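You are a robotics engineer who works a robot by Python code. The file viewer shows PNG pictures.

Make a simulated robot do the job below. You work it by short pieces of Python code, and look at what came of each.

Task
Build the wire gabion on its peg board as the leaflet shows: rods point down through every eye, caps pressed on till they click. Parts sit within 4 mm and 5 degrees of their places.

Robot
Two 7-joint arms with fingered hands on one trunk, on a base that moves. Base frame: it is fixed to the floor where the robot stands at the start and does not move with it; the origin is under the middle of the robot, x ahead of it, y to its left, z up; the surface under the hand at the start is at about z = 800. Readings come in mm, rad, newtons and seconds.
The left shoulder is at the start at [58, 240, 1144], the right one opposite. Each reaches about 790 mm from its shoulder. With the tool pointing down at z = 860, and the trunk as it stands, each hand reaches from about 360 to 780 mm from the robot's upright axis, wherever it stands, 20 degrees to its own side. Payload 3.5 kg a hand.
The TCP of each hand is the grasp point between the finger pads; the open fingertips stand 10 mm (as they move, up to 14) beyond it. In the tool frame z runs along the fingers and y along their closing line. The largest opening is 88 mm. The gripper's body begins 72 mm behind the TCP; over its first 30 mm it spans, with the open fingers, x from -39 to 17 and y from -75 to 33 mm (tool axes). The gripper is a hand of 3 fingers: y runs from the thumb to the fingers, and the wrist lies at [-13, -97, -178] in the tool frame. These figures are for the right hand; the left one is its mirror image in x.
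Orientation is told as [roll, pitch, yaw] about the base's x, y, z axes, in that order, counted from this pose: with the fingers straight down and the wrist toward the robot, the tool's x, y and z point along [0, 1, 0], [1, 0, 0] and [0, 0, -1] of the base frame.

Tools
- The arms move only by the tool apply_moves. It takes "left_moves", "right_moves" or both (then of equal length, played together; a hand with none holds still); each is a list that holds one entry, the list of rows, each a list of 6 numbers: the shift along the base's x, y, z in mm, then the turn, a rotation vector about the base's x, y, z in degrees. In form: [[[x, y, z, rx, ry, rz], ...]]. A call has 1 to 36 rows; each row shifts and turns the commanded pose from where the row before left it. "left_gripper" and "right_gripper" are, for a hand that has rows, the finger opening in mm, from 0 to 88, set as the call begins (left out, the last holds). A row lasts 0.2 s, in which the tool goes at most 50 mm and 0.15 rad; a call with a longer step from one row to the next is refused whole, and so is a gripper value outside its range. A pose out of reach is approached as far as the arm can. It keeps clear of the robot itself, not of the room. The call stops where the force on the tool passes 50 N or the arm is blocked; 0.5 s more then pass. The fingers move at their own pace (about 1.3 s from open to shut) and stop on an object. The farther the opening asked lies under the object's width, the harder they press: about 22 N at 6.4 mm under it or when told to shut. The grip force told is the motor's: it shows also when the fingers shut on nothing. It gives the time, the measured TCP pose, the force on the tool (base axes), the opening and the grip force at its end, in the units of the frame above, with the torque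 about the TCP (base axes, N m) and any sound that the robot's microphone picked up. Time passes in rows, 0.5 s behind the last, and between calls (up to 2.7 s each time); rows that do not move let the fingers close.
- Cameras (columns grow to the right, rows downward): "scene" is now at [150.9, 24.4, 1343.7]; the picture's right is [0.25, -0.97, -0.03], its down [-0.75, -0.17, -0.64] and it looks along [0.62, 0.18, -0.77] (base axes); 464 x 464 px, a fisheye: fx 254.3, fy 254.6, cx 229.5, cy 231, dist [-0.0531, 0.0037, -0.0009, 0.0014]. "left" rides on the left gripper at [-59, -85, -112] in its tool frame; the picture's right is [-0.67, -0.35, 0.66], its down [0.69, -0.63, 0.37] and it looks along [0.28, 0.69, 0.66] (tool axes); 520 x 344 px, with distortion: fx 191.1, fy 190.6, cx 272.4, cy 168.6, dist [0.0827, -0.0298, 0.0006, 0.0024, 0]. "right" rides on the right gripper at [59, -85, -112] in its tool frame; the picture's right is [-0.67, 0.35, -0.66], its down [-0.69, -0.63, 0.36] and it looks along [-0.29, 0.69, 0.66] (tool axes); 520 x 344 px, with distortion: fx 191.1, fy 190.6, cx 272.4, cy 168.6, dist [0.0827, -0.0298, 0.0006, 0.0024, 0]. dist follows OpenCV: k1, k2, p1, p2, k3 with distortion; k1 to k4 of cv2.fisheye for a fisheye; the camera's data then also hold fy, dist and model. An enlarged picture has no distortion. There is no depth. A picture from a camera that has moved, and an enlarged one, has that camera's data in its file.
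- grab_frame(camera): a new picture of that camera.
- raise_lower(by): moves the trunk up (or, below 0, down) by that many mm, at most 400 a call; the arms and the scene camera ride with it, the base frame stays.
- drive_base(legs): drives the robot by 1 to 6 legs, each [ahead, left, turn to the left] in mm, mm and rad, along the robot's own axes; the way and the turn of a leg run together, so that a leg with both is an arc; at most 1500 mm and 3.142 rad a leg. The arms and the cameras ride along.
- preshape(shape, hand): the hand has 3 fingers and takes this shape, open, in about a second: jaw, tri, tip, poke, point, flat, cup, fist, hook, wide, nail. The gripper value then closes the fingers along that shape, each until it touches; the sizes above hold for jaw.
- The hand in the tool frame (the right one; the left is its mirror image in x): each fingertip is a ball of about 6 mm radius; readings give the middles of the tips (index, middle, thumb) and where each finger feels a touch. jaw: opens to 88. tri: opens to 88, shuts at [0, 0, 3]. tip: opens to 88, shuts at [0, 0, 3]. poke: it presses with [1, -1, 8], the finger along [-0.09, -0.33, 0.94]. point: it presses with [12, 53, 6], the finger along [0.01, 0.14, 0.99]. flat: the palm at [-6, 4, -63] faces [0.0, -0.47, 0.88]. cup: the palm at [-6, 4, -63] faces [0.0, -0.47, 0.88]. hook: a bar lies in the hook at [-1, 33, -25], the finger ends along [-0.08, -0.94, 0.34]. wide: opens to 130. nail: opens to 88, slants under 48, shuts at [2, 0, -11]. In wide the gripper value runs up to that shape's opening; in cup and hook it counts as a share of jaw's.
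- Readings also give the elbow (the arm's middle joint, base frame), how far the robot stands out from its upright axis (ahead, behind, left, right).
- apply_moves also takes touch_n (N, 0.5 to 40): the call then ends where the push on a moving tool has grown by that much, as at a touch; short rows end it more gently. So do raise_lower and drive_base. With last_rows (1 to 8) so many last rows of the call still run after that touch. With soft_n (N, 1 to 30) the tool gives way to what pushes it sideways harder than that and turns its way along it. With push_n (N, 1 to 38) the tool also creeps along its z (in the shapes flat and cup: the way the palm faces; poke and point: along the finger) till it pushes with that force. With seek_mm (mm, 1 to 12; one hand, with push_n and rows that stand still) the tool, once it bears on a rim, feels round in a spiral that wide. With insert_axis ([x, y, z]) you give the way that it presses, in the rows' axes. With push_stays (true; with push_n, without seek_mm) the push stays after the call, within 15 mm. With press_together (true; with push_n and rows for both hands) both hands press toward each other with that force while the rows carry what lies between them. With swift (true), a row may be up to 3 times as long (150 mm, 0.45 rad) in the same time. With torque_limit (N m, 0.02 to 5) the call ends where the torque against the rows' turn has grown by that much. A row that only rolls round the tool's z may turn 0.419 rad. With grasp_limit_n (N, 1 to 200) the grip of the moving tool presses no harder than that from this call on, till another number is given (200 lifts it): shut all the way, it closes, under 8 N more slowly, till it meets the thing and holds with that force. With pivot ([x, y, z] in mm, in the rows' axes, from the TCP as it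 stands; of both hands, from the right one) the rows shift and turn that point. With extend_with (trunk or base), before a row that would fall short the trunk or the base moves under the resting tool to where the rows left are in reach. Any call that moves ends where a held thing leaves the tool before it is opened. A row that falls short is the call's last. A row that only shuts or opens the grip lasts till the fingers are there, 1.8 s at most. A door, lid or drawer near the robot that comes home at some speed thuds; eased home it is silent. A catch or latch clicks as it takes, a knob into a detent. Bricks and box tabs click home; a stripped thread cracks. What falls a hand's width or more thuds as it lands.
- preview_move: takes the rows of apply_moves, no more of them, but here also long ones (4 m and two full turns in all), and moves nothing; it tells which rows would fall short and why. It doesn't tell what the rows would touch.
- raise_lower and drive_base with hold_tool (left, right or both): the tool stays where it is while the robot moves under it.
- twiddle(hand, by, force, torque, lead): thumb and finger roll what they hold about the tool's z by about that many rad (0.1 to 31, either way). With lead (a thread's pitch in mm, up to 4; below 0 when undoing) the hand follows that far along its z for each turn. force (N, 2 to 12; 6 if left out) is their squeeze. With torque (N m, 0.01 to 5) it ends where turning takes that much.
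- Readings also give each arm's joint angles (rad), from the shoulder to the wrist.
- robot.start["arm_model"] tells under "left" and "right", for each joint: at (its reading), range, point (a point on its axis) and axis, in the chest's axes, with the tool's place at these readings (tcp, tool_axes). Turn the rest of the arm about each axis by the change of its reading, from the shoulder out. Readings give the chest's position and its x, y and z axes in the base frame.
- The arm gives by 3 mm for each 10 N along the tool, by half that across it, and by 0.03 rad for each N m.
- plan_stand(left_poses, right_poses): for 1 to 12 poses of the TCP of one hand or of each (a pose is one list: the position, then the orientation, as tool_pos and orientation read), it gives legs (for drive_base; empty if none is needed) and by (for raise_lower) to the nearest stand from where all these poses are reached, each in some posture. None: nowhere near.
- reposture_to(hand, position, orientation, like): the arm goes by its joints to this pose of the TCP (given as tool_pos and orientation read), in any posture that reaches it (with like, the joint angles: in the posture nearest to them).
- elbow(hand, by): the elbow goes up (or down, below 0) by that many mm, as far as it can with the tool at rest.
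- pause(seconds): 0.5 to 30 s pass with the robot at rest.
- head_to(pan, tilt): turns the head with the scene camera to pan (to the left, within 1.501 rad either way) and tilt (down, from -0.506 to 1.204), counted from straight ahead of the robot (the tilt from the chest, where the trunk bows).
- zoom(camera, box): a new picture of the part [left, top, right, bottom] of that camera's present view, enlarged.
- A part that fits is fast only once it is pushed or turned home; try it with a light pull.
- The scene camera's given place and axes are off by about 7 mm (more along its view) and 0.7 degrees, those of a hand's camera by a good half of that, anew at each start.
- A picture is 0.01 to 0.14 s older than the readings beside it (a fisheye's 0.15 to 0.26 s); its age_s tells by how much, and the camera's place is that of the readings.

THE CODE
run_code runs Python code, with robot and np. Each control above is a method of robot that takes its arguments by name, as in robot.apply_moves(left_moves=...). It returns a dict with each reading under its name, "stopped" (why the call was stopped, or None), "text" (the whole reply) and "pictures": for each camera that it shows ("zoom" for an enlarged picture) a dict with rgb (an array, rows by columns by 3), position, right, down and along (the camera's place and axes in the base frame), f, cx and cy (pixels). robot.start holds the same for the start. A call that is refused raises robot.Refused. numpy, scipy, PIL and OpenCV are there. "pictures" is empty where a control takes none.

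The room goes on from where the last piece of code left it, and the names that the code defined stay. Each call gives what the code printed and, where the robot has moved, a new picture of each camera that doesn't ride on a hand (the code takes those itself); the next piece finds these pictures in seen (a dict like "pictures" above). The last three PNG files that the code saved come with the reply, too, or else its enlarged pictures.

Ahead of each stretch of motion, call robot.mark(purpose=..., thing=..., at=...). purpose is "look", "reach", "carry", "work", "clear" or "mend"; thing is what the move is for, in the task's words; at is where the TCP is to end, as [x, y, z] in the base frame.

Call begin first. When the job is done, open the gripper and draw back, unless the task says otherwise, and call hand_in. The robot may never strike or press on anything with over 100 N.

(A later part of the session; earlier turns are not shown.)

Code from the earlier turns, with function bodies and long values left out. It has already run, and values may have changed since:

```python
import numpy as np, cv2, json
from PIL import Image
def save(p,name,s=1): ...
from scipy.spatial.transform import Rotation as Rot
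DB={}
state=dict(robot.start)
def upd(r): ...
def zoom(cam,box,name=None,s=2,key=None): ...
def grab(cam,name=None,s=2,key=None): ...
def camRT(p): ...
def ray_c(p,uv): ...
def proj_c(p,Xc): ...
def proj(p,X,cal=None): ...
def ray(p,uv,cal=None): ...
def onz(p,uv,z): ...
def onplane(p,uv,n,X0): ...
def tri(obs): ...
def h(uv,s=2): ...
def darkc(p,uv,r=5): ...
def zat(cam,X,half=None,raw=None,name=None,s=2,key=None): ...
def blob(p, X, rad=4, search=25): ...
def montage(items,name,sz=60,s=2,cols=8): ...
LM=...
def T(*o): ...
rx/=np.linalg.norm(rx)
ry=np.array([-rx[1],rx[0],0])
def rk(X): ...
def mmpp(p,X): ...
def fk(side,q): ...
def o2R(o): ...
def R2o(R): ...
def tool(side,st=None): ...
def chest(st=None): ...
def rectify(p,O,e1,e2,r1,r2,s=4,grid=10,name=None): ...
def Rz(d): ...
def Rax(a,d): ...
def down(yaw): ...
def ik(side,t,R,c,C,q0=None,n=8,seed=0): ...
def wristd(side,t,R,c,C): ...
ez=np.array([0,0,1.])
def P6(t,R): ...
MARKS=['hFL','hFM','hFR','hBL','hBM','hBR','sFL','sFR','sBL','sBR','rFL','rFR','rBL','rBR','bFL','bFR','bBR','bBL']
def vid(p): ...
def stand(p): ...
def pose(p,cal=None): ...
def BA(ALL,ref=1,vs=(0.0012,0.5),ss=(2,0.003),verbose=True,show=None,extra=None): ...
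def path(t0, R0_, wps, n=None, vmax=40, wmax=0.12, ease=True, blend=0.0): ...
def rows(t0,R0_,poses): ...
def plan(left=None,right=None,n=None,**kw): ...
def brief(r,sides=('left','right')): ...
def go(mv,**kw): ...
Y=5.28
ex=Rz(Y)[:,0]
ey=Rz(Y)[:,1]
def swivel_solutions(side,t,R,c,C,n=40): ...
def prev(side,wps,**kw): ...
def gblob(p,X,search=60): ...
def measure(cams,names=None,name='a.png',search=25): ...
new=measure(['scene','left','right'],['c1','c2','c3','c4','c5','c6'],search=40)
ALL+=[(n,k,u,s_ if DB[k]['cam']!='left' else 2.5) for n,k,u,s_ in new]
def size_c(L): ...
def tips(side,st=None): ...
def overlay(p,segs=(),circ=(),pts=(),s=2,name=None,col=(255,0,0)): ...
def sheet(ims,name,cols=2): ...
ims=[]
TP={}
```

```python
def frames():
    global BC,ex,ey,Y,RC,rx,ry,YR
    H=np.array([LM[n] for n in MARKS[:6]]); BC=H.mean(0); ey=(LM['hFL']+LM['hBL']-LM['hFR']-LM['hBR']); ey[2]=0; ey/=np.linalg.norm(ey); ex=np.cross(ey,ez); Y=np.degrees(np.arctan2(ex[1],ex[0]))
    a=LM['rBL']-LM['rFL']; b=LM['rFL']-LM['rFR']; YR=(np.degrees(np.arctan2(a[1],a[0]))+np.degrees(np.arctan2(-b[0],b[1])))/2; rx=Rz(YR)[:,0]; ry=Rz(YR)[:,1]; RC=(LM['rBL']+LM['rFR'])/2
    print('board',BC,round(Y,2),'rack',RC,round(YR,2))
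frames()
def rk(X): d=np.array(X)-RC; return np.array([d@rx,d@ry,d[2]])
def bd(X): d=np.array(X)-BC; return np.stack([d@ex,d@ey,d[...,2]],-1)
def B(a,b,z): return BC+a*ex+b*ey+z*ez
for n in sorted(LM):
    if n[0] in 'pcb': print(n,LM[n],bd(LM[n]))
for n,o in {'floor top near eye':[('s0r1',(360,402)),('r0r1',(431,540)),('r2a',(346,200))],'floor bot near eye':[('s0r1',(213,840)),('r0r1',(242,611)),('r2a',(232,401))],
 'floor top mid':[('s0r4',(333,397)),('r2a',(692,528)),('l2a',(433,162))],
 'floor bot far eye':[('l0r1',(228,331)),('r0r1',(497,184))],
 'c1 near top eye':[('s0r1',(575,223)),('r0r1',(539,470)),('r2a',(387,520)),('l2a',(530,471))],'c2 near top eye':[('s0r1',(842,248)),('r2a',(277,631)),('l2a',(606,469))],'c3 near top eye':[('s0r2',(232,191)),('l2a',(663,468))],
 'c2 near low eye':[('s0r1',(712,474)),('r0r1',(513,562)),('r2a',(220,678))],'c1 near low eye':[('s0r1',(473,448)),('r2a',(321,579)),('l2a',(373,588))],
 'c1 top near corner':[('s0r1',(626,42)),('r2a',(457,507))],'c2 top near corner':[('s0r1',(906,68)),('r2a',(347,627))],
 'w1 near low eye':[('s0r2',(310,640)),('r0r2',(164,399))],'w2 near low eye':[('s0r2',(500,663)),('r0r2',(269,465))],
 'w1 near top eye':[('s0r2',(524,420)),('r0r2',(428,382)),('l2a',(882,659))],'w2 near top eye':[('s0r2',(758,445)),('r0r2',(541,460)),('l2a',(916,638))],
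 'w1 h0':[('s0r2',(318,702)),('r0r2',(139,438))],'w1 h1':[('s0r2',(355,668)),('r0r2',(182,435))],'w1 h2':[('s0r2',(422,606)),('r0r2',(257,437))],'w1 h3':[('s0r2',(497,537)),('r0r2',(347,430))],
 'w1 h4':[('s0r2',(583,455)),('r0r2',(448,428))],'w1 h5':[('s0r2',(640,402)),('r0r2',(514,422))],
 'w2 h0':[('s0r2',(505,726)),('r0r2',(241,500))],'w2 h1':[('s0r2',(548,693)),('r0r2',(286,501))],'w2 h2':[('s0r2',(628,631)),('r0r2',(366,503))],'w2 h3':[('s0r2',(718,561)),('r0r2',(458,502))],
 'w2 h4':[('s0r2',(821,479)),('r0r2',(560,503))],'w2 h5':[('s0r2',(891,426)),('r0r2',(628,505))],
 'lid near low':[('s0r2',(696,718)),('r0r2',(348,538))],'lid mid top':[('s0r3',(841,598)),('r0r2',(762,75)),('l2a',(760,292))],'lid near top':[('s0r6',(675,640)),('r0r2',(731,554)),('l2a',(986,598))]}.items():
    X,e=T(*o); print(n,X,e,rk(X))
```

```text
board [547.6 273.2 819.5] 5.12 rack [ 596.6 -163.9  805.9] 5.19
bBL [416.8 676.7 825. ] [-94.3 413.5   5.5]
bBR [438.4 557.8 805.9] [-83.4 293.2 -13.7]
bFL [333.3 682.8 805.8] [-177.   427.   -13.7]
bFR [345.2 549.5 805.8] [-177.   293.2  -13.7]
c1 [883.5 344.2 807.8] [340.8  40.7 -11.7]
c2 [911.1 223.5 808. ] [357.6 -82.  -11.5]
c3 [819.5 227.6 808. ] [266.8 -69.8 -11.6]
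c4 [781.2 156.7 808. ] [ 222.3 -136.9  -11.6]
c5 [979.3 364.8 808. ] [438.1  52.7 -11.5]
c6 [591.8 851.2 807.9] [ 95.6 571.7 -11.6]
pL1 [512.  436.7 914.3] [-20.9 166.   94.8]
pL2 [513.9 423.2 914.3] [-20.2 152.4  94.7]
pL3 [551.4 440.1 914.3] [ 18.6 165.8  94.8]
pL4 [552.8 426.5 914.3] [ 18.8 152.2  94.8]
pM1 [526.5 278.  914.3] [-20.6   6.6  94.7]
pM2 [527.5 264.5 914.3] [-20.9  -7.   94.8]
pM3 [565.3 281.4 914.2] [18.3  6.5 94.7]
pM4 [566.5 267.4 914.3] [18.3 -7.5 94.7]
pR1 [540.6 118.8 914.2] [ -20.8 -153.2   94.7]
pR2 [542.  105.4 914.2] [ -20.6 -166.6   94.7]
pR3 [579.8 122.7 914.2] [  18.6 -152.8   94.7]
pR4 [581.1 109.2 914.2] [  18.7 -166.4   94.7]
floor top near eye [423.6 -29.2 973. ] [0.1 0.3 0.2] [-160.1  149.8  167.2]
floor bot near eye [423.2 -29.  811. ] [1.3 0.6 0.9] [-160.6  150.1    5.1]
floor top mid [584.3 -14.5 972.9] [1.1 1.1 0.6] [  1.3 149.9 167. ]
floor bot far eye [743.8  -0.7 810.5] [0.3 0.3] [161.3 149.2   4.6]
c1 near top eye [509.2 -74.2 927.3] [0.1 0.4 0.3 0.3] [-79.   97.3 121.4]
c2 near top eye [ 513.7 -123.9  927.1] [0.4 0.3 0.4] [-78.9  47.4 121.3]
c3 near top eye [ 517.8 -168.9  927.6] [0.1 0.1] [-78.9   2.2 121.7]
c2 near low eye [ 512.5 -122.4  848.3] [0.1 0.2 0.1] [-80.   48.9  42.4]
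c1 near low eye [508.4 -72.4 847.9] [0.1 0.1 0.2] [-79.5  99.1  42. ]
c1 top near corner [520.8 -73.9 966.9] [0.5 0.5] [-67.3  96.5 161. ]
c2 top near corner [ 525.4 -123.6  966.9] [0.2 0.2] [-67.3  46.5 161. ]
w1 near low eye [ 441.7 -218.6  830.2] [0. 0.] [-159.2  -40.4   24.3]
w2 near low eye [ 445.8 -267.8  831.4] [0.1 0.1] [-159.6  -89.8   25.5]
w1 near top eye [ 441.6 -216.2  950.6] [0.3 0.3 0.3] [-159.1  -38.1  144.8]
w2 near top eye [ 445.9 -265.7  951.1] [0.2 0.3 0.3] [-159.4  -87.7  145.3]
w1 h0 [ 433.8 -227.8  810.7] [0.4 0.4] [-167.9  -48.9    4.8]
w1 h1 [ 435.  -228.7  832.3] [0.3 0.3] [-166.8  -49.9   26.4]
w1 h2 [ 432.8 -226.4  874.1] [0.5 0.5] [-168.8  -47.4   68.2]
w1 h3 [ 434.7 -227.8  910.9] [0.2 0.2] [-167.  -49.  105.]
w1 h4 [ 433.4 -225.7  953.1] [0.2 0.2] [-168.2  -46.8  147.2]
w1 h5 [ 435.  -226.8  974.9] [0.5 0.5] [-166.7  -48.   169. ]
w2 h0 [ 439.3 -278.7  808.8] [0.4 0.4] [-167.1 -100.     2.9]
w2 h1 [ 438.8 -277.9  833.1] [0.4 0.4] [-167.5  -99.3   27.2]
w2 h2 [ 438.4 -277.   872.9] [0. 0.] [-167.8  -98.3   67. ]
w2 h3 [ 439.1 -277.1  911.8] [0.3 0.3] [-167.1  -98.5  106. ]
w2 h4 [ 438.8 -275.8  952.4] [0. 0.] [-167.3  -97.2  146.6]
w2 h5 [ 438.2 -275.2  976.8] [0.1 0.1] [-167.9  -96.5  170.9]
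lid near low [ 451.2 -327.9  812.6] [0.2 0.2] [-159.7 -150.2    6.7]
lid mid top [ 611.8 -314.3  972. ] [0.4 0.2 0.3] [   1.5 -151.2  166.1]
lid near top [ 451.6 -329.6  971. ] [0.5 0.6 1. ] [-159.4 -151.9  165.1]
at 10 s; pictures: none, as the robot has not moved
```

```python
def RK(a,b,z): return np.array([*(RC+a*rx+b*ry)[:2],z])
def circle(c,r,a,b,n=25): th=np.linspace(0,2*np.pi,n)[:,None]; return c+r*(np.cos(th)*a+np.sin(th)*b)
def model(kind):
    # panel frame: x long, y up (or short), z normal ; returns wires, eyes(center,axis)
    W=[];E=[]
    if kind=='flat':
        for v in (-80,-40,0,40,80):
            if abs(v)==80: W+=[([-153,v,0],[-7,v,0]),([7,v,0],[153,v,0])]
            else: W.append(([-160,v,0],[160,v,0]))
        for u in range(-160,161,40):
            e=73 if u%160==0 else 80; W.append(([u,-e,0],[u,e,0]))
        E=[([u,v,0],2) for u in(-160,0,160) for v in(-80,80)]
    if kind=='cross':
        for v in (0,40,80,120,160): W.append(([-68,v,0],[68,v,0]))
        for u in (-68,-34,0,34,68): W.append(([u,0,0],[u,160,0]))
        E=[([u,v,0],1) for u in(-80,80) for v in(40,120)]
    if kind=='wall':
        for v in (0,24,64,104,144,168): W.append(([-168,v,0],[168,v,0]))
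        for u in range(-140,141,40): W.append(([u,0,0],[u,168,0]))
        E=[([u,v,10],1) for u in(-160,0,160) for v in(24,144)]
    return np.array(W,float),[(np.array(c,float),a) for c,a in E]
def segs(kind,t,R):
    W,E=model(kind); S=[t+np.linspace(a,b,6)@R.T for a,b in W]; I=np.eye(3)
    for c,a in E: S.append(t+circle(c,5.4,I[(a+1)%3],I[(a+2)%3])@R.T)
    return S
FL=(RK(0.6,149.8,892.5),np.c_[rx,ez,-ry])
Rfl=np.c_[-ez,rx,-ry]
G=RK(-59.4,149.8+1.5,913.5)
robot.mark(purpose='reach',thing='floor panel',at=G.tolist())
mv=plan(left=[(G+24*ry+55*ez,Rfl),(G+20*ry,Rfl)],vmax=22,blend=0.7)
print(robot.preview_move(**mv)['text'])
r=go(mv)
```

```text
every row is in reach
left fingertips at the last pose, as now bent (base frame): [[556.0, 0.0, 919.0], [555.0, 1.0, 905.0], [487.0, -5.0, 915.0]]
stopped: None clock 11.8
left [520.4, 0.1, 913.7] [-90.01, 0.23, 4.93] F [-0.3, -0.8, -0.3] M [0.0, 0.01, -0.02] w 57.3 g 0.1 q [0.442, 0.024, -0.862, 1.667, -0.073, -0.309, 2.032] elb [231.5, 396.4, 857.0]
  > left joints allow a turn about the tool's z of: [0.698, -1.571]
at 12 s; pictures: scene
```

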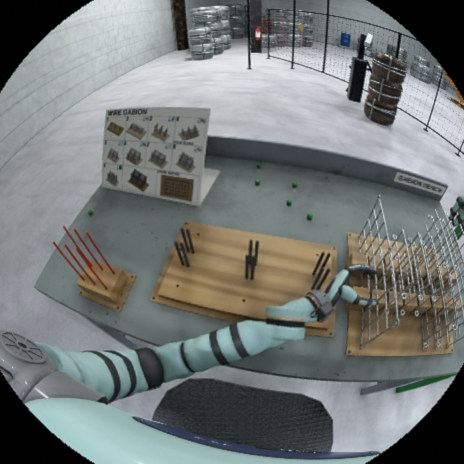

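```python
def look(X,views,S=(),sides=(),name='a.png',s=1.5,pts=()):
    ims=[];ps=[]
    for cam,hw in views:
        p=zat(cam,X,half=hw); ps.append(p)
        if p is None: continue
        ims.append(overlay(p,segs=S,circ=[(x,6) for sd in sides for x in tips(sd)],pts=pts,s=s))
    sheet(ims,name); return ps
ps=look(G,[('scene',39),('right',60),('left',110),('left',200)],segs('flat',*FL),['left'])
print([rk(x) for x in tips('left')])
```

```text
[array([-27.8, 166.3, 112.6]), array([-27.1, 166.9,  98.2]), array([-96.7, 168.1, 107.9])]
at 12 s; pictures: a.png
```

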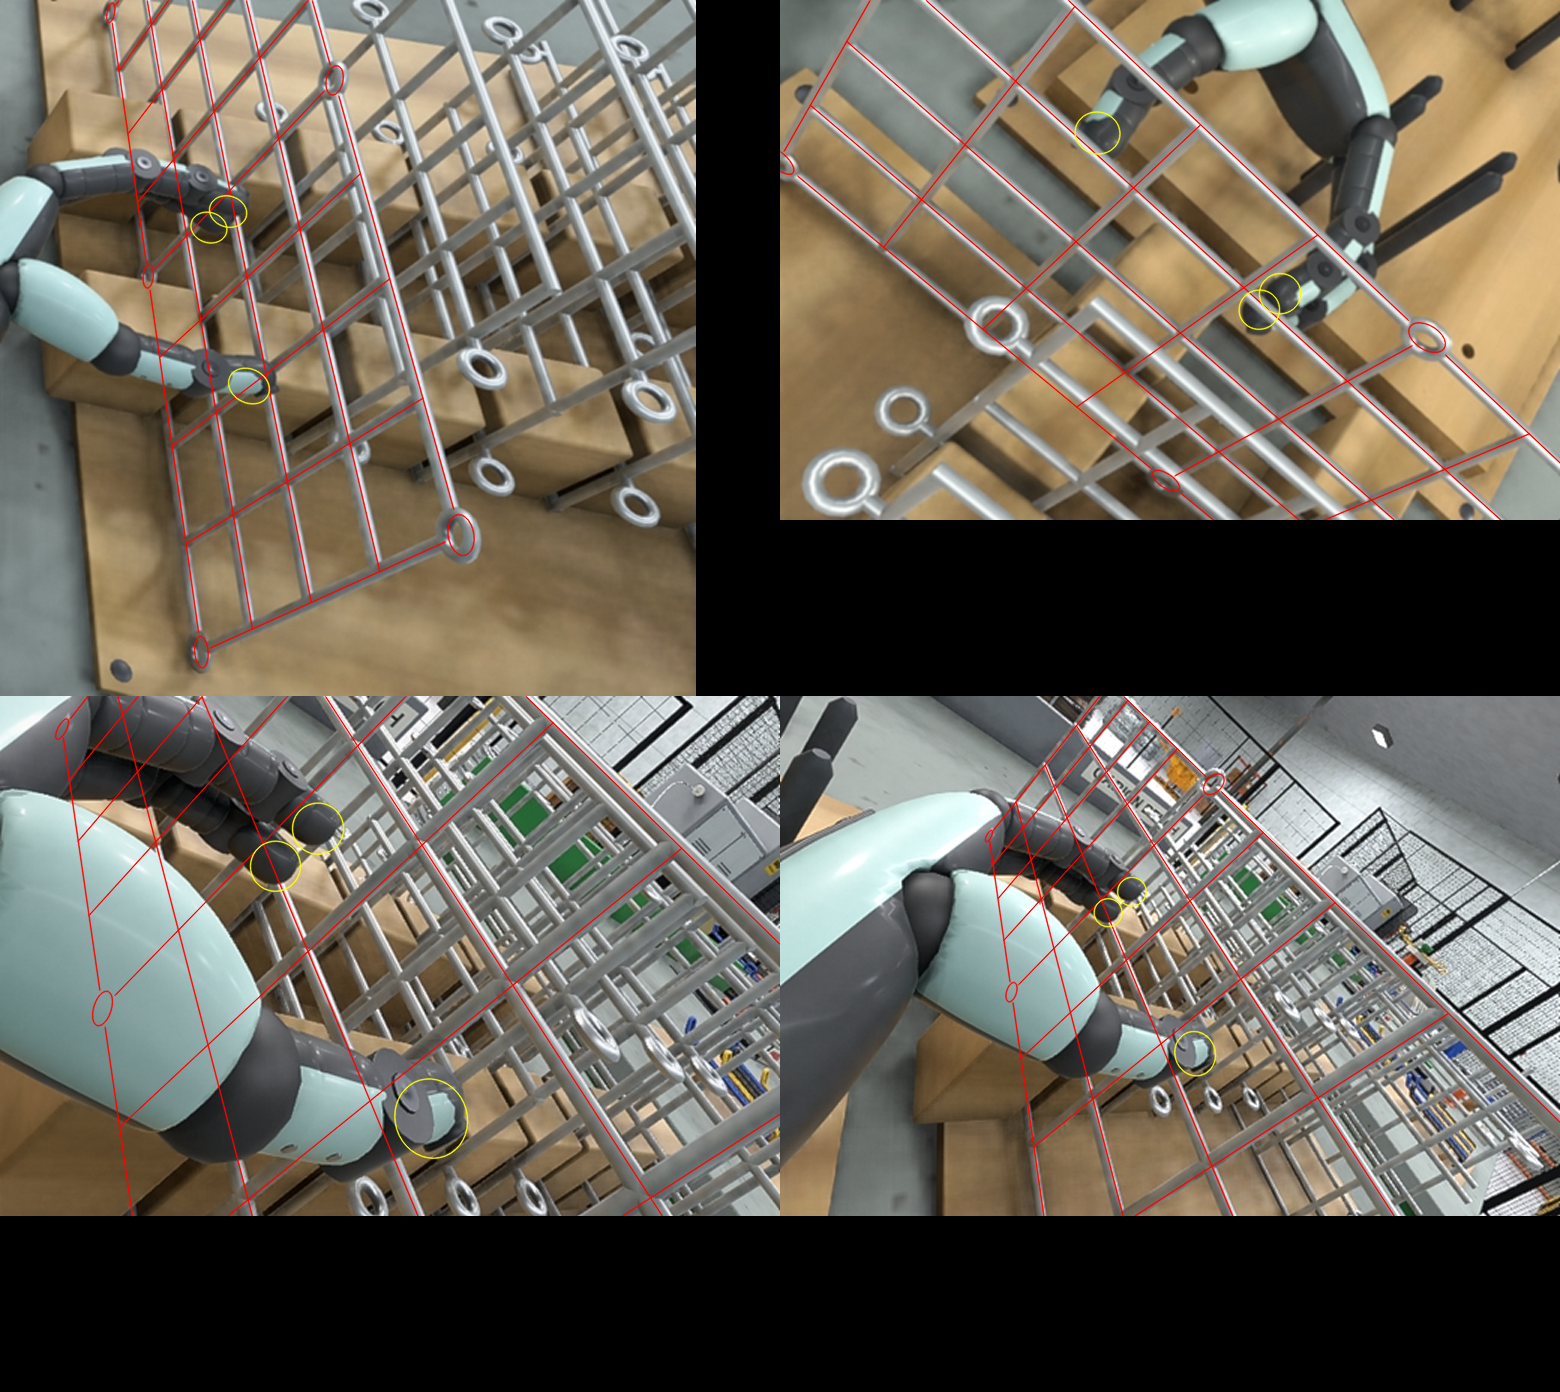

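```python
G=RK(-58.8,149.8+1.2,913.3)
r=go(plan(left=[(G,Rfl)],vmax=6),touch_n=5)
print([rk(x) for x in tips('left')], rk(tool('left')[0]))
if not r['stopped']:
    r=go({'left_moves':[[[0]*6]]},left_gripper=0); print(state['left_fingertips'])
    ps=look(G,[('scene',39),('right',60),('left',110),('left',200)],segs('flat',*FL),['left'])
```

```text
stopped: None clock 13.2
left [524.7, -17.8, 911.7] [-90.01, 0.29, 5.39] F [-0.3, 0.3, -0.5] M [0.05, 0.01, 0.01] w 57.3 g 0.1 q [0.464, -0.03, -0.867, 1.606, -0.164, -0.311, 2.105] elb [238.4, 379.1, 863.9]
  > left joints allow a turn about the tool's z of: [0.349, -1.571]
[array([-25.1, 148.3, 110.6]), array([-24.5, 148.9,  96.2]), array([-94. , 149.6, 105.9])] [-58.4 152.  105.8]
stopped: None clock 14.5
left [524.3, -17.9, 912.0] [-90.01, 0.29, 5.39] F [-0.3, 0.0, -0.5] M [-0.01, 0.03, -0.01] w 38.0 g 21.6 q [0.463, -0.03, -0.867, 1.606, -0.162, -0.311, 2.103] elb [238.4, 379.1, 863.9]
  > left_mean force: [-0.11, -0.05, -0.04]
  > left_touch: [[-4.9, 20.2, 2.8], [9.3, 19.9, 2.5], [0.0, -23.4, 3.2]]
  > right_mean force: [-0.12, 0.03, 0.16]
  > left joints allow a turn about the tool's z of: [0.349, -1.571]
[[-4.9, 23.4, 2.9], [8.6, 23.8, 2.8], [0.3, -28.2, 2.6]]
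at 15 s; pictures: scene, a.png
```

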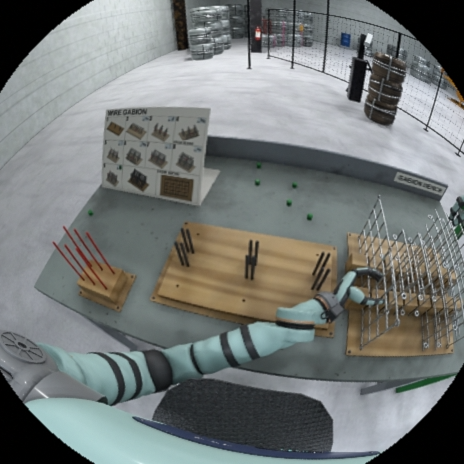

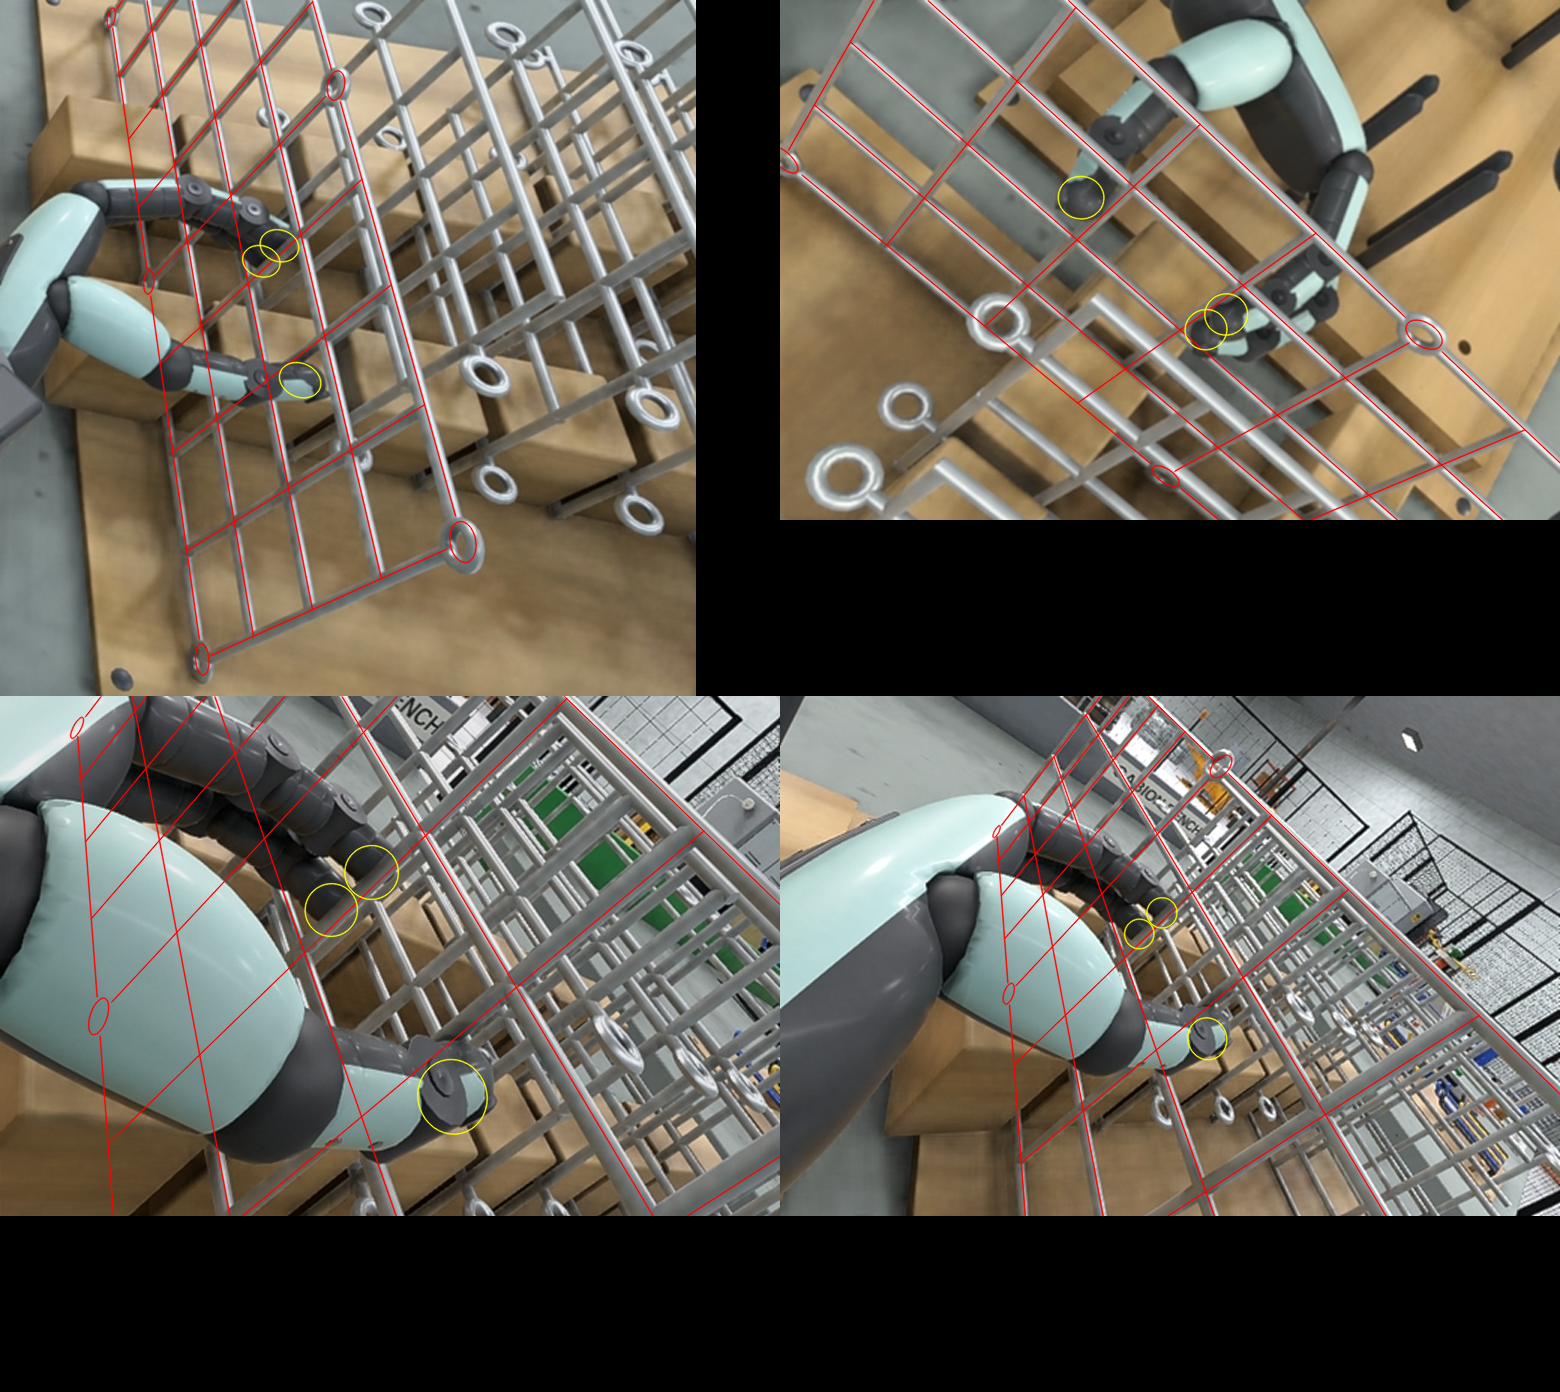

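```python
Z6=[0.]*6
def sh(v): return [float(x) for x in v]+[0.,0.,0.]
r=go({'left_moves':[[Z6,sh(-2.6*ry+0.6*ez)]]},left_gripper=47)
r=go({'left_moves':[[Z6]]},left_gripper=0); print(state['left_fingertips'])
robot.mark(purpose='carry',thing='floor panel',at=B(-20,60,9).tolist())
r=go({'left_moves':[[sh(4*ez),sh(8*ez),sh(8*ez),Z6,Z6,Z6]]})
t,R=tool('left')
ps=look(t,[('scene',60),('right',90),('left',110),('left',200)],segs('flat',FL[0]+20*ez,FL[1]),['left'])
```

```text
stopped: None clock 15.9
left [525.5, -21.3, 915.2] [-90.01, 0.29, 5.39] F [0.0, 0.6, -0.6] M [0.01, -0.01, 0.01] w 47.9 g 0.1 q [0.466, -0.04, -0.866, 1.595, -0.166, -0.309, 2.101] elb [237.4, 373.2, 861.3]
  > left joints allow a turn about the tool's z of: [0.349, -1.571]
stopped: None clock 17.0
left [524.8, -22.7, 914.8] [-90.01, 0.29, 5.21] F [-1.0, -6.8, -0.3] M [0.02, 0.04, -0.05] w 33.6 g 21.7 q [0.466, -0.042, -0.867, 1.593, -0.166, -0.309, 2.1] elb [238.7, 375.5, 863.9]
  > left_mean force: [0.0, -0.71, 0.19]
  > left_touch: [[-4.8, 21.8, -3.8], [8.7, 20.2, -3.8], [0.9, -22.8, -4.4]]
  > right_mean force: [0.05, -0.11, -0.11]
  > left joints allow a turn about the tool's z of: [0.349, -1.571]
[[-4.9, 20.6, 2.9], [9.3, 18.9, 2.1], [-0.4, -25.1, 1.8]]
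stopped: None clock 18.4
left [526.5, -26.0, 927.9] [-89.9, 0.92, 5.44] F [4.9, -11.2, -13.0] M [-0.15, 0.33, 0.0] w 26.0 g 22.4 q [0.487, -0.04, -0.869, 1.639, -0.117, -0.379, 2.11] elb [243.8, 375.3, 866.4]
  > left_mean force: [4.31, -11.47, -13.04]
  > left_touch: [[-7.7, 23.9, -9.9], [10.1, 22.6, -7.4], [0.8, -22.6, -8.1]]
  > right_mean force: [0.32, -0.18, -0.07]
  > left joints allow a turn about the tool's z of: [0.349, -1.396]
at 18 s; pictures: scene, a.png
```

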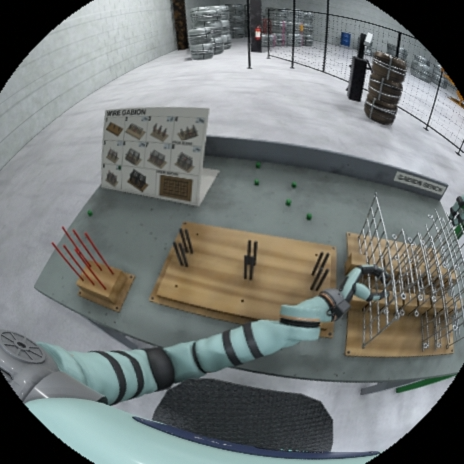

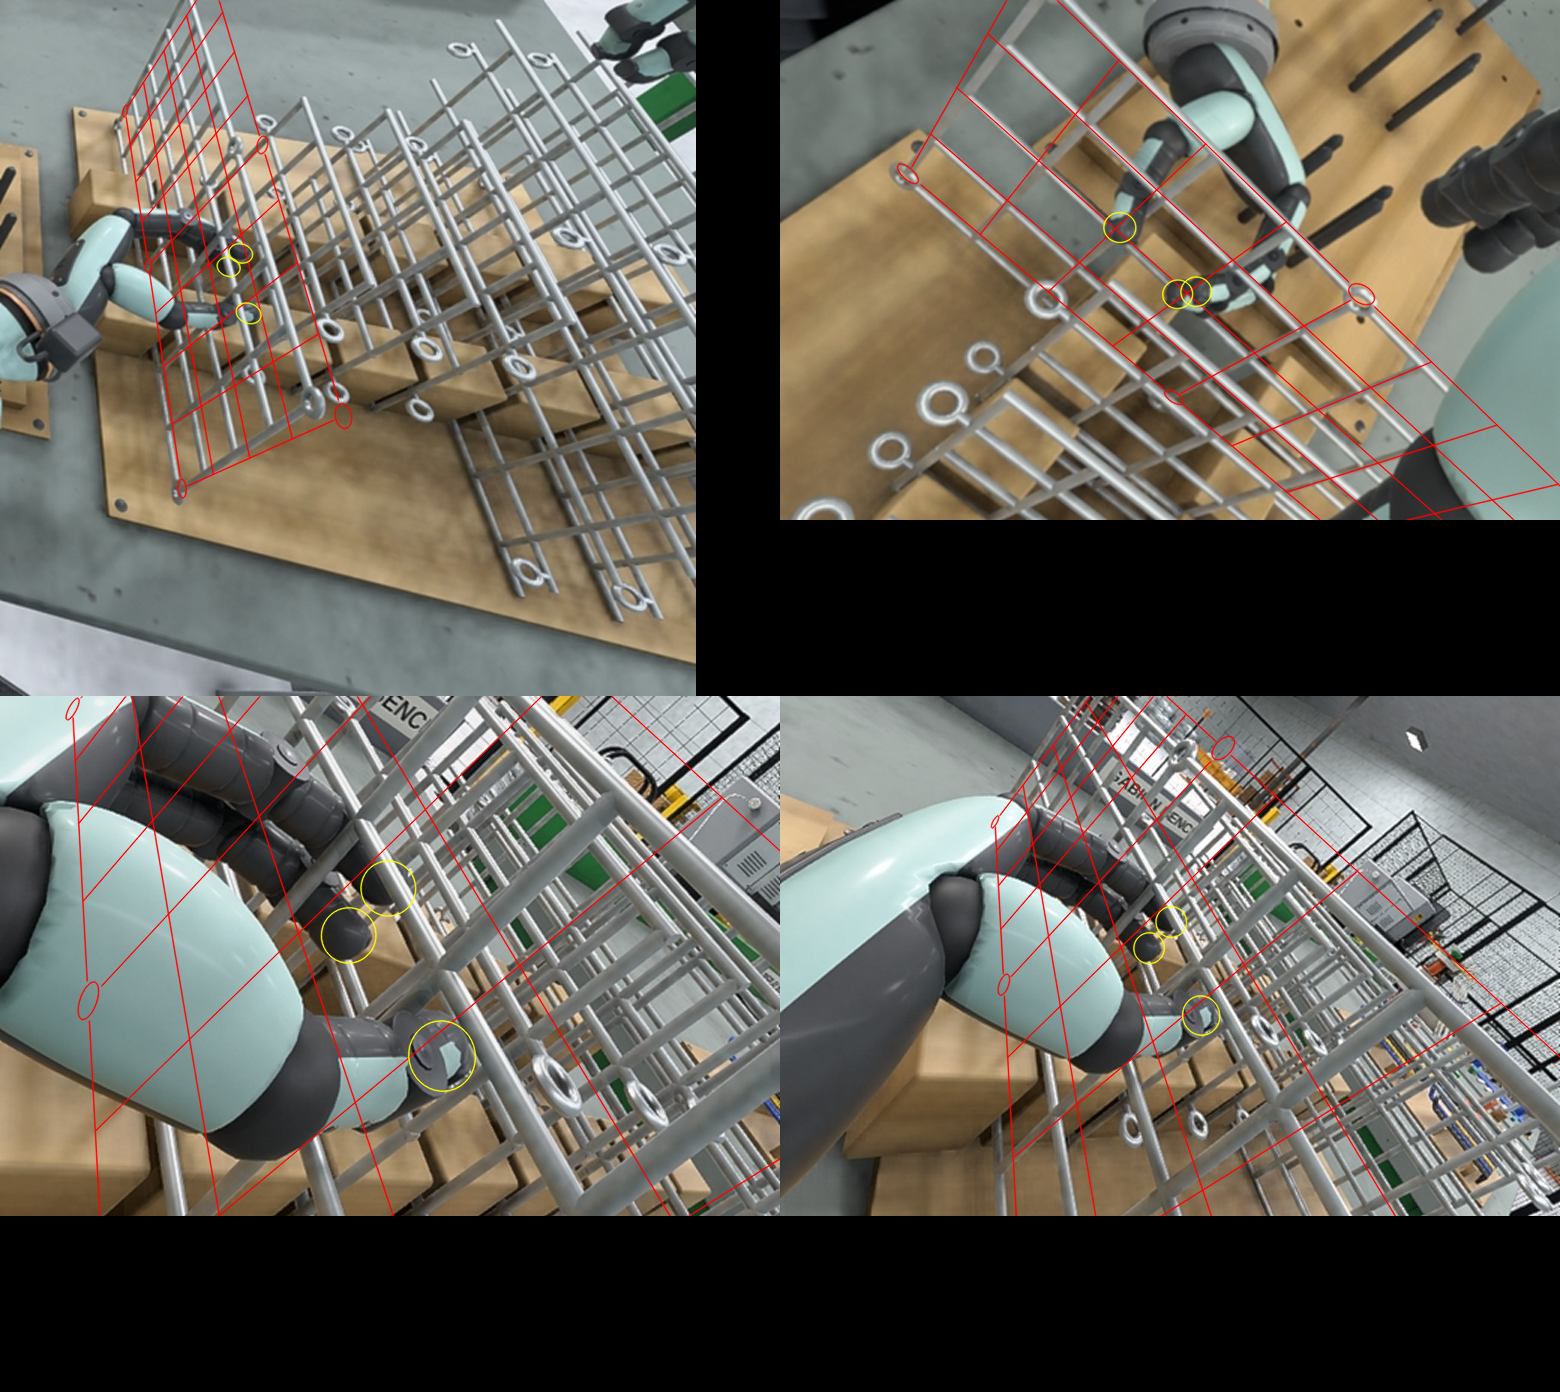

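```python
r=go({'left_moves':[[sh(-3*ry),sh(-3*ry),Z6,Z6,Z6]]}); print(state['left_fingertips'],rk(tool('left')[0]))
```

```text
stopped: None clock 19.5
left [527.2, -27.6, 932.0] [-90.18, 0.69, 5.5] F [2.0, -3.4, -6.6] M [-0.17, 0.24, 0.15] w 26.1 g 22.0 q [0.517, -0.033, -0.892, 1.628, -0.194, -0.391, 2.22] elb [250.1, 374.7, 868.5]
  > left_mean force: [2.42, -3.66, -6.09]
  > left_touch: [[-7.7, 23.7, -12.1], [9.5, 22.1, -9.5], [-0.3, -20.7, -10.2]]
  > right_mean force: [-0.14, -0.24, 0.01]
  > left joints allow a turn about the tool's z of: [0.349, -1.396]
[[-5.3, 17.0, 1.9], [9.1, 13.2, 0.7], [0.4, -19.2, 1.3]] [-56.8 142.  126.1]
at 20 s; pictures: scene
```

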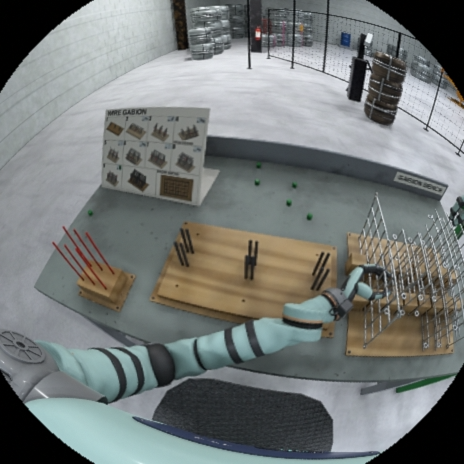

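```python
from scipy.ndimage import gaussian_filter1d, map_coordinates
from scipy.optimize import minimize
def subsegs(kind):
    W,_=model(kind); out=[]
    for a,b in W:
        L=np.linalg.norm(b-a); n=max(1,int(round(L/20)))
        for i in range(n): out.append((a+(b-a)*(i+0.15)/n,a+(b-a)*(i+0.85)/n))
    return np.array(out)
def profiles(p,A,Bp,r=2.0,rng=10,st=0.2):
    R,t=pose(p); img=np.asarray(p['rgb']).astype(np.float32); H,W=img.shape[:2]
    mid=(A+Bp)/2; d=Bp-A; d/=np.linalg.norm(d,axis=1)[:,None]; v=mid-t; dist=np.linalg.norm(v,axis=1); v/=dist[:,None]
    m=np.cross(d,v); sn=np.linalg.norm(m,axis=1); m/=sn[:,None]
    zc=(mid-t)@R[:,2]; ok=(sn>0.25)&(zc>25)&(zc>0.3*dist)
    um=np.full((len(mid),2),-1.); um[ok]=proj(p,mid[ok]); ok&=(um[:,0]>3)&(um[:,0]<W-4)&(um[:,1]>3)&(um[:,1]<H-4)
    o=np.arange(-rng-r,rng+r+1e-6,st); s=np.linspace(0,1,9)
    I=np.nonzero(ok)[0]
    if len(I)==0: return I,m[I],np.zeros((0,len(o)-2*int(round(r/st))))
    X=A[I,None,None]+(Bp-A)[I,None,None]*s[None,:,None,None]+o[None,None,:,None]*m[I,None,None]
    uv=proj(p,X.reshape(-1,3)); P=np.stack([map_coordinates(img[...,c],[uv[:,1],uv[:,0]],order=1,mode='nearest') for c in range(3)],-1).reshape(len(I),len(s),len(o),3)
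    P=np.log(P+25)
    Gd=gaussian_filter1d(P,1.2,axis=2,order=1)/st
    G=np.median(np.linalg.norm(Gd,axis=3),axis=1)*0.5+0.5*np.linalg.norm(Gd.mean(1),axis=2)
    G=G/(G+0.25); k=int(round(r/st)); Rs=np.sqrt(G[:,:-2*k]*G[:,2*k:]); Rs-=Rs.mean(1,keepdims=True)
    return I,m[I],Rs
def fit(kind,t,R,ps,dof=(1,1,1,1,1,1),rng=6,iters=3,verbose=True,SS=None,r=2.0,nstart=30):
    SS=subsegs(kind) if SS is None else SS; dof=np.array(dof,bool); rg=np.random.default_rng(0); st=0.2
    c0=SS.reshape(-1,3).mean(0)
    for it in range(iters):
        A=t+SS[:,0]@R.T; Bp=t+SS[:,1]@R.T; c=t+R@c0; J=[];Q=[]
        for p in ps:
            if p is None: continue
            I,m,Rs=profiles(p,A,Bp,r,10,st); mid=(A+Bp)[I]/2-c
            J.append(np.c_[m@R,np.cross(mid,m)@R/100]); Q.append(Rs)
        J=np.vstack(J)[:,dof]; Q=np.vstack(Q); n=len(J); ar=np.arange(n)
        def mk(sig):
            Qs=gaussian_filter1d(Q,sig/st,axis=1); Qd=np.gradient(Qs,axis=1)/st
            def f(x):
                o=np.clip((J@x+10)/st,0,Q.shape[1]-1.001); i=o.astype(int); w=o-i
                return -((1-w)*Qs[ar,i]+w*Qs[ar,i+1]).sum(), -J.T@((1-w)*Qd[ar,i]+w*Qd[ar,i+1])
            return f
        f1,f2=mk(0.7),mk(0.2); best=None
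        for k in range(nstart if it==0 else 3):
            x=rg.uniform(-1,1,dof.sum())*(rng if it==0 else 0.7)*(k>0)
            for f in(f1,f2): s=minimize(f,x,jac=True,method='L-BFGS-B',options={'maxiter':40}); x=s.x
            if best is None or s.fun<best.fun: best=s
        x=np.zeros(6); x[dof]=best.x; dR=Rot.from_rotvec(R@x[3:]/100).as_matrix()
        t=c+R@x[:3]+dR@(t-c); R=dR@R
    if verbose: print('fit',kind,'n',n,'score',round(-best.fun/n,3),'last step',x)
    return t,R
def shots(X,views): return [zat(cam,X,half=hw) for cam,hw in views]
def show(ps,S=(),sides=(),name='a.png',s=1.5,pts=()):
    sheet([overlay(p,segs=S,circ=[(x,6) for sd in sides for x in tips(sd)],pts=pts,s=s) for p in ps if p is not None],name)
ps=shots(FL[0]+20*ez,[('scene',70),('right',110),('left',130),('left',230)])
t1,R1=fit('flat',FL[0]+12*ez+3*ry,Rax(rx,-2)@FL[1],ps,rng=7,nstart=80)
print(rk(t1),np.degrees(Rot.from_matrix(FL[1].T@R1).as_rotvec()))
show(ps,segs('flat',t1,R1),['left'])
```

```text
fit flat n 508 score 0.146 last step [-0. -0.  0.  0. -0. -0.]
[  1.5 154.   96.9] [-2.7 -0.1 -3.4]
at 20 s; pictures: a.png
```

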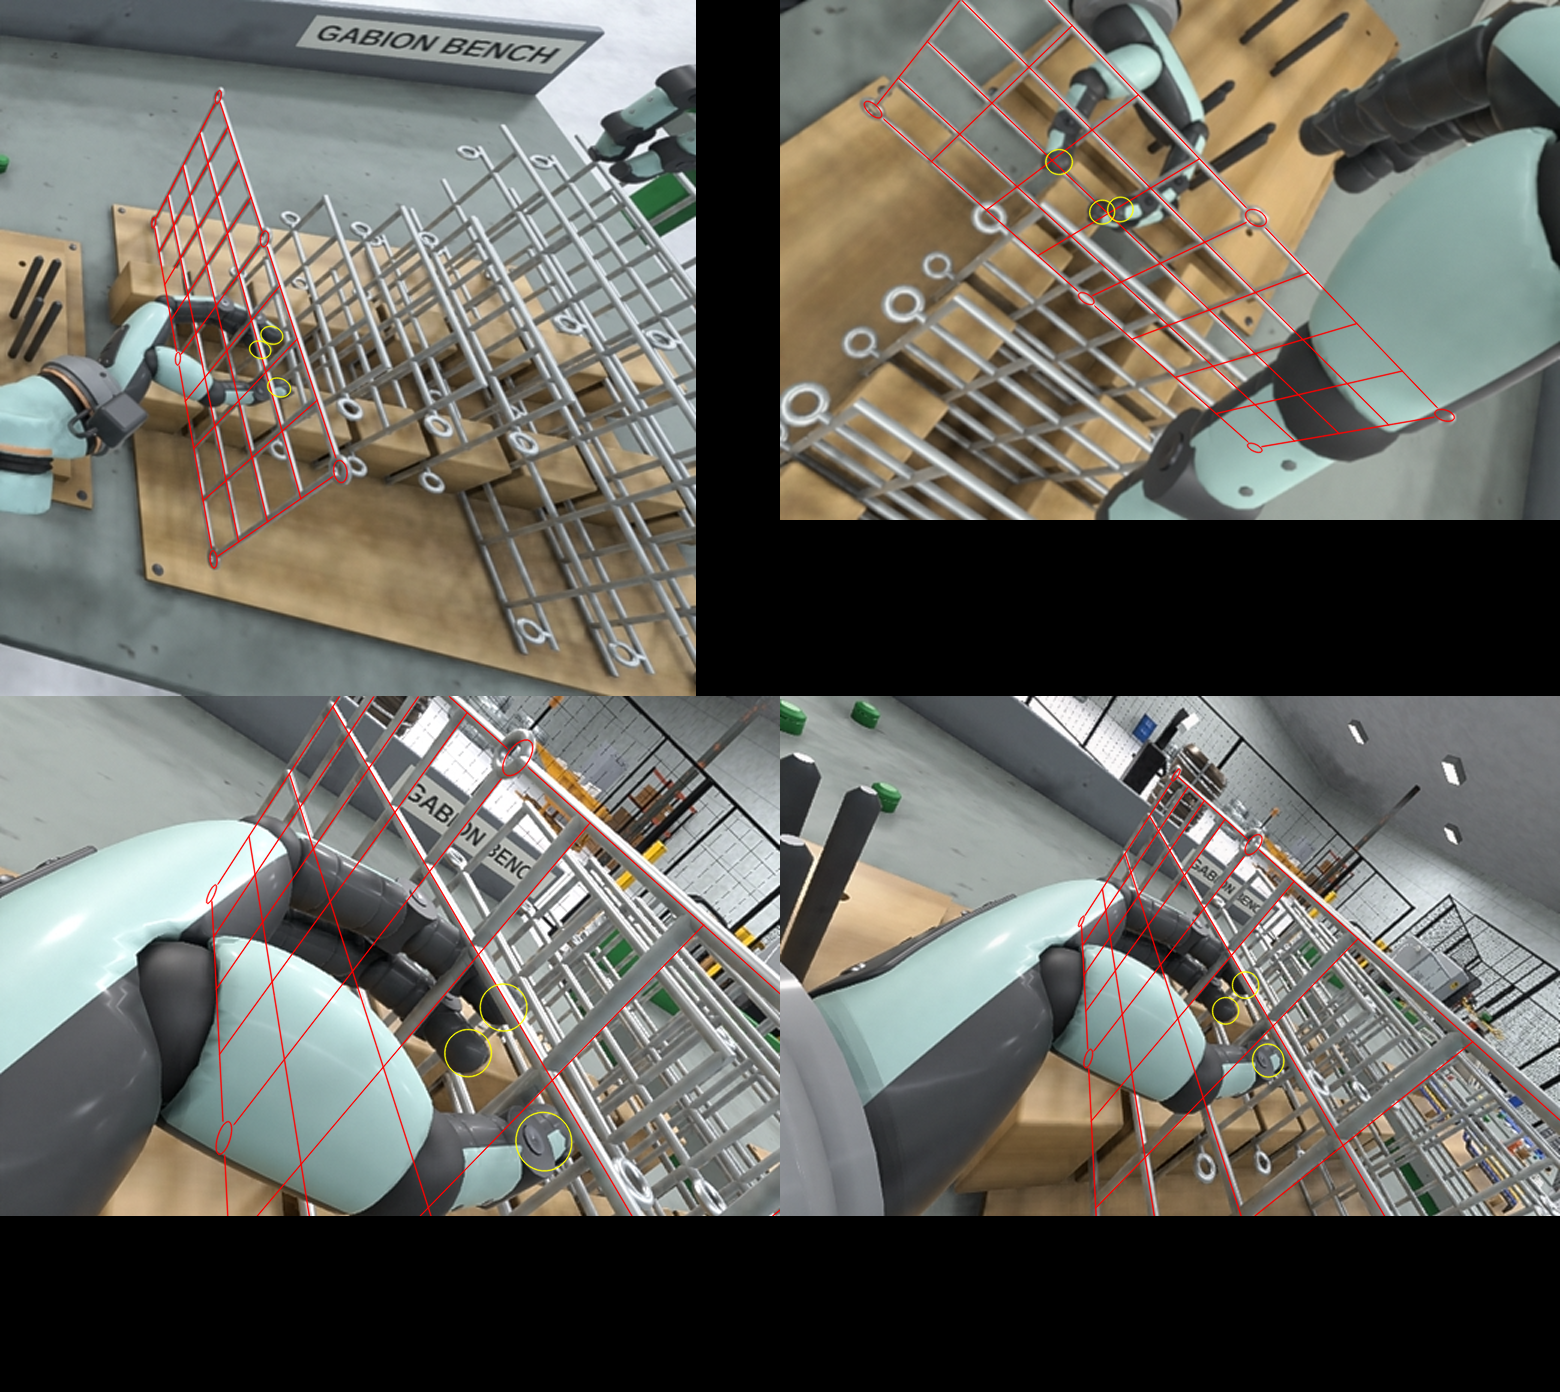

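```python
r=go({'left_moves':[[sh(-3*ry),sh(-1.5*ry+4*ez),sh(6*ez),sh(6*ez),Z6,Z6,Z6,Z6]]}); print(state['left_fingertips'],rk(tool('left')[0]))
ps=shots(FL[0]+30*ez,[('scene',70),('right',110),('left',130),('left',230)])
t1,R1=fit('flat',FL[0]+23*ez+1*ry,FL[1]@Rax([0,0,1],-5),ps,rng=8,nstart=100)
print(rk(t1),np.degrees(Rot.from_matrix(FL[1].T@R1).as_rotvec()))
show(ps,segs('flat',t1,R1),['left'])
```

```text
stopped: None clock 21.2
left [527.8, -32.0, 949.6] [-90.07, 0.23, 5.39] F [0.2, 0.2, -2.4] M [-0.08, 0.16, 0.0] w 25.8 g 22.0 q [0.574, -0.019, -0.916, 1.655, -0.204, -0.457, 2.311] elb [267.6, 378.2, 876.4]
  > left_mean force: [-0.18, -0.28, -2.64]
  > left_touch: [[-8.5, 23.7, -13.4], [9.8, 23.5, -14.5], [1.4, -20.7, -15.3]]
  > right_mean force: [-0.15, 0.18, -0.04]
  > left joints allow a turn about the tool's z of: [0.349, -1.396]
[[-6.0, 15.8, 2.2], [8.3, 10.6, 0.0], [1.7, -16.7, 1.5]] [-56.6 137.6 143.7]
fit flat n 503 score 0.15 last step [ 0. -0.  0.  0. -0. -0.]
[  2.5 153.3 117.8] [-1.7 -0.6 -0.2]
at 21 s; pictures: scene, a.png
```

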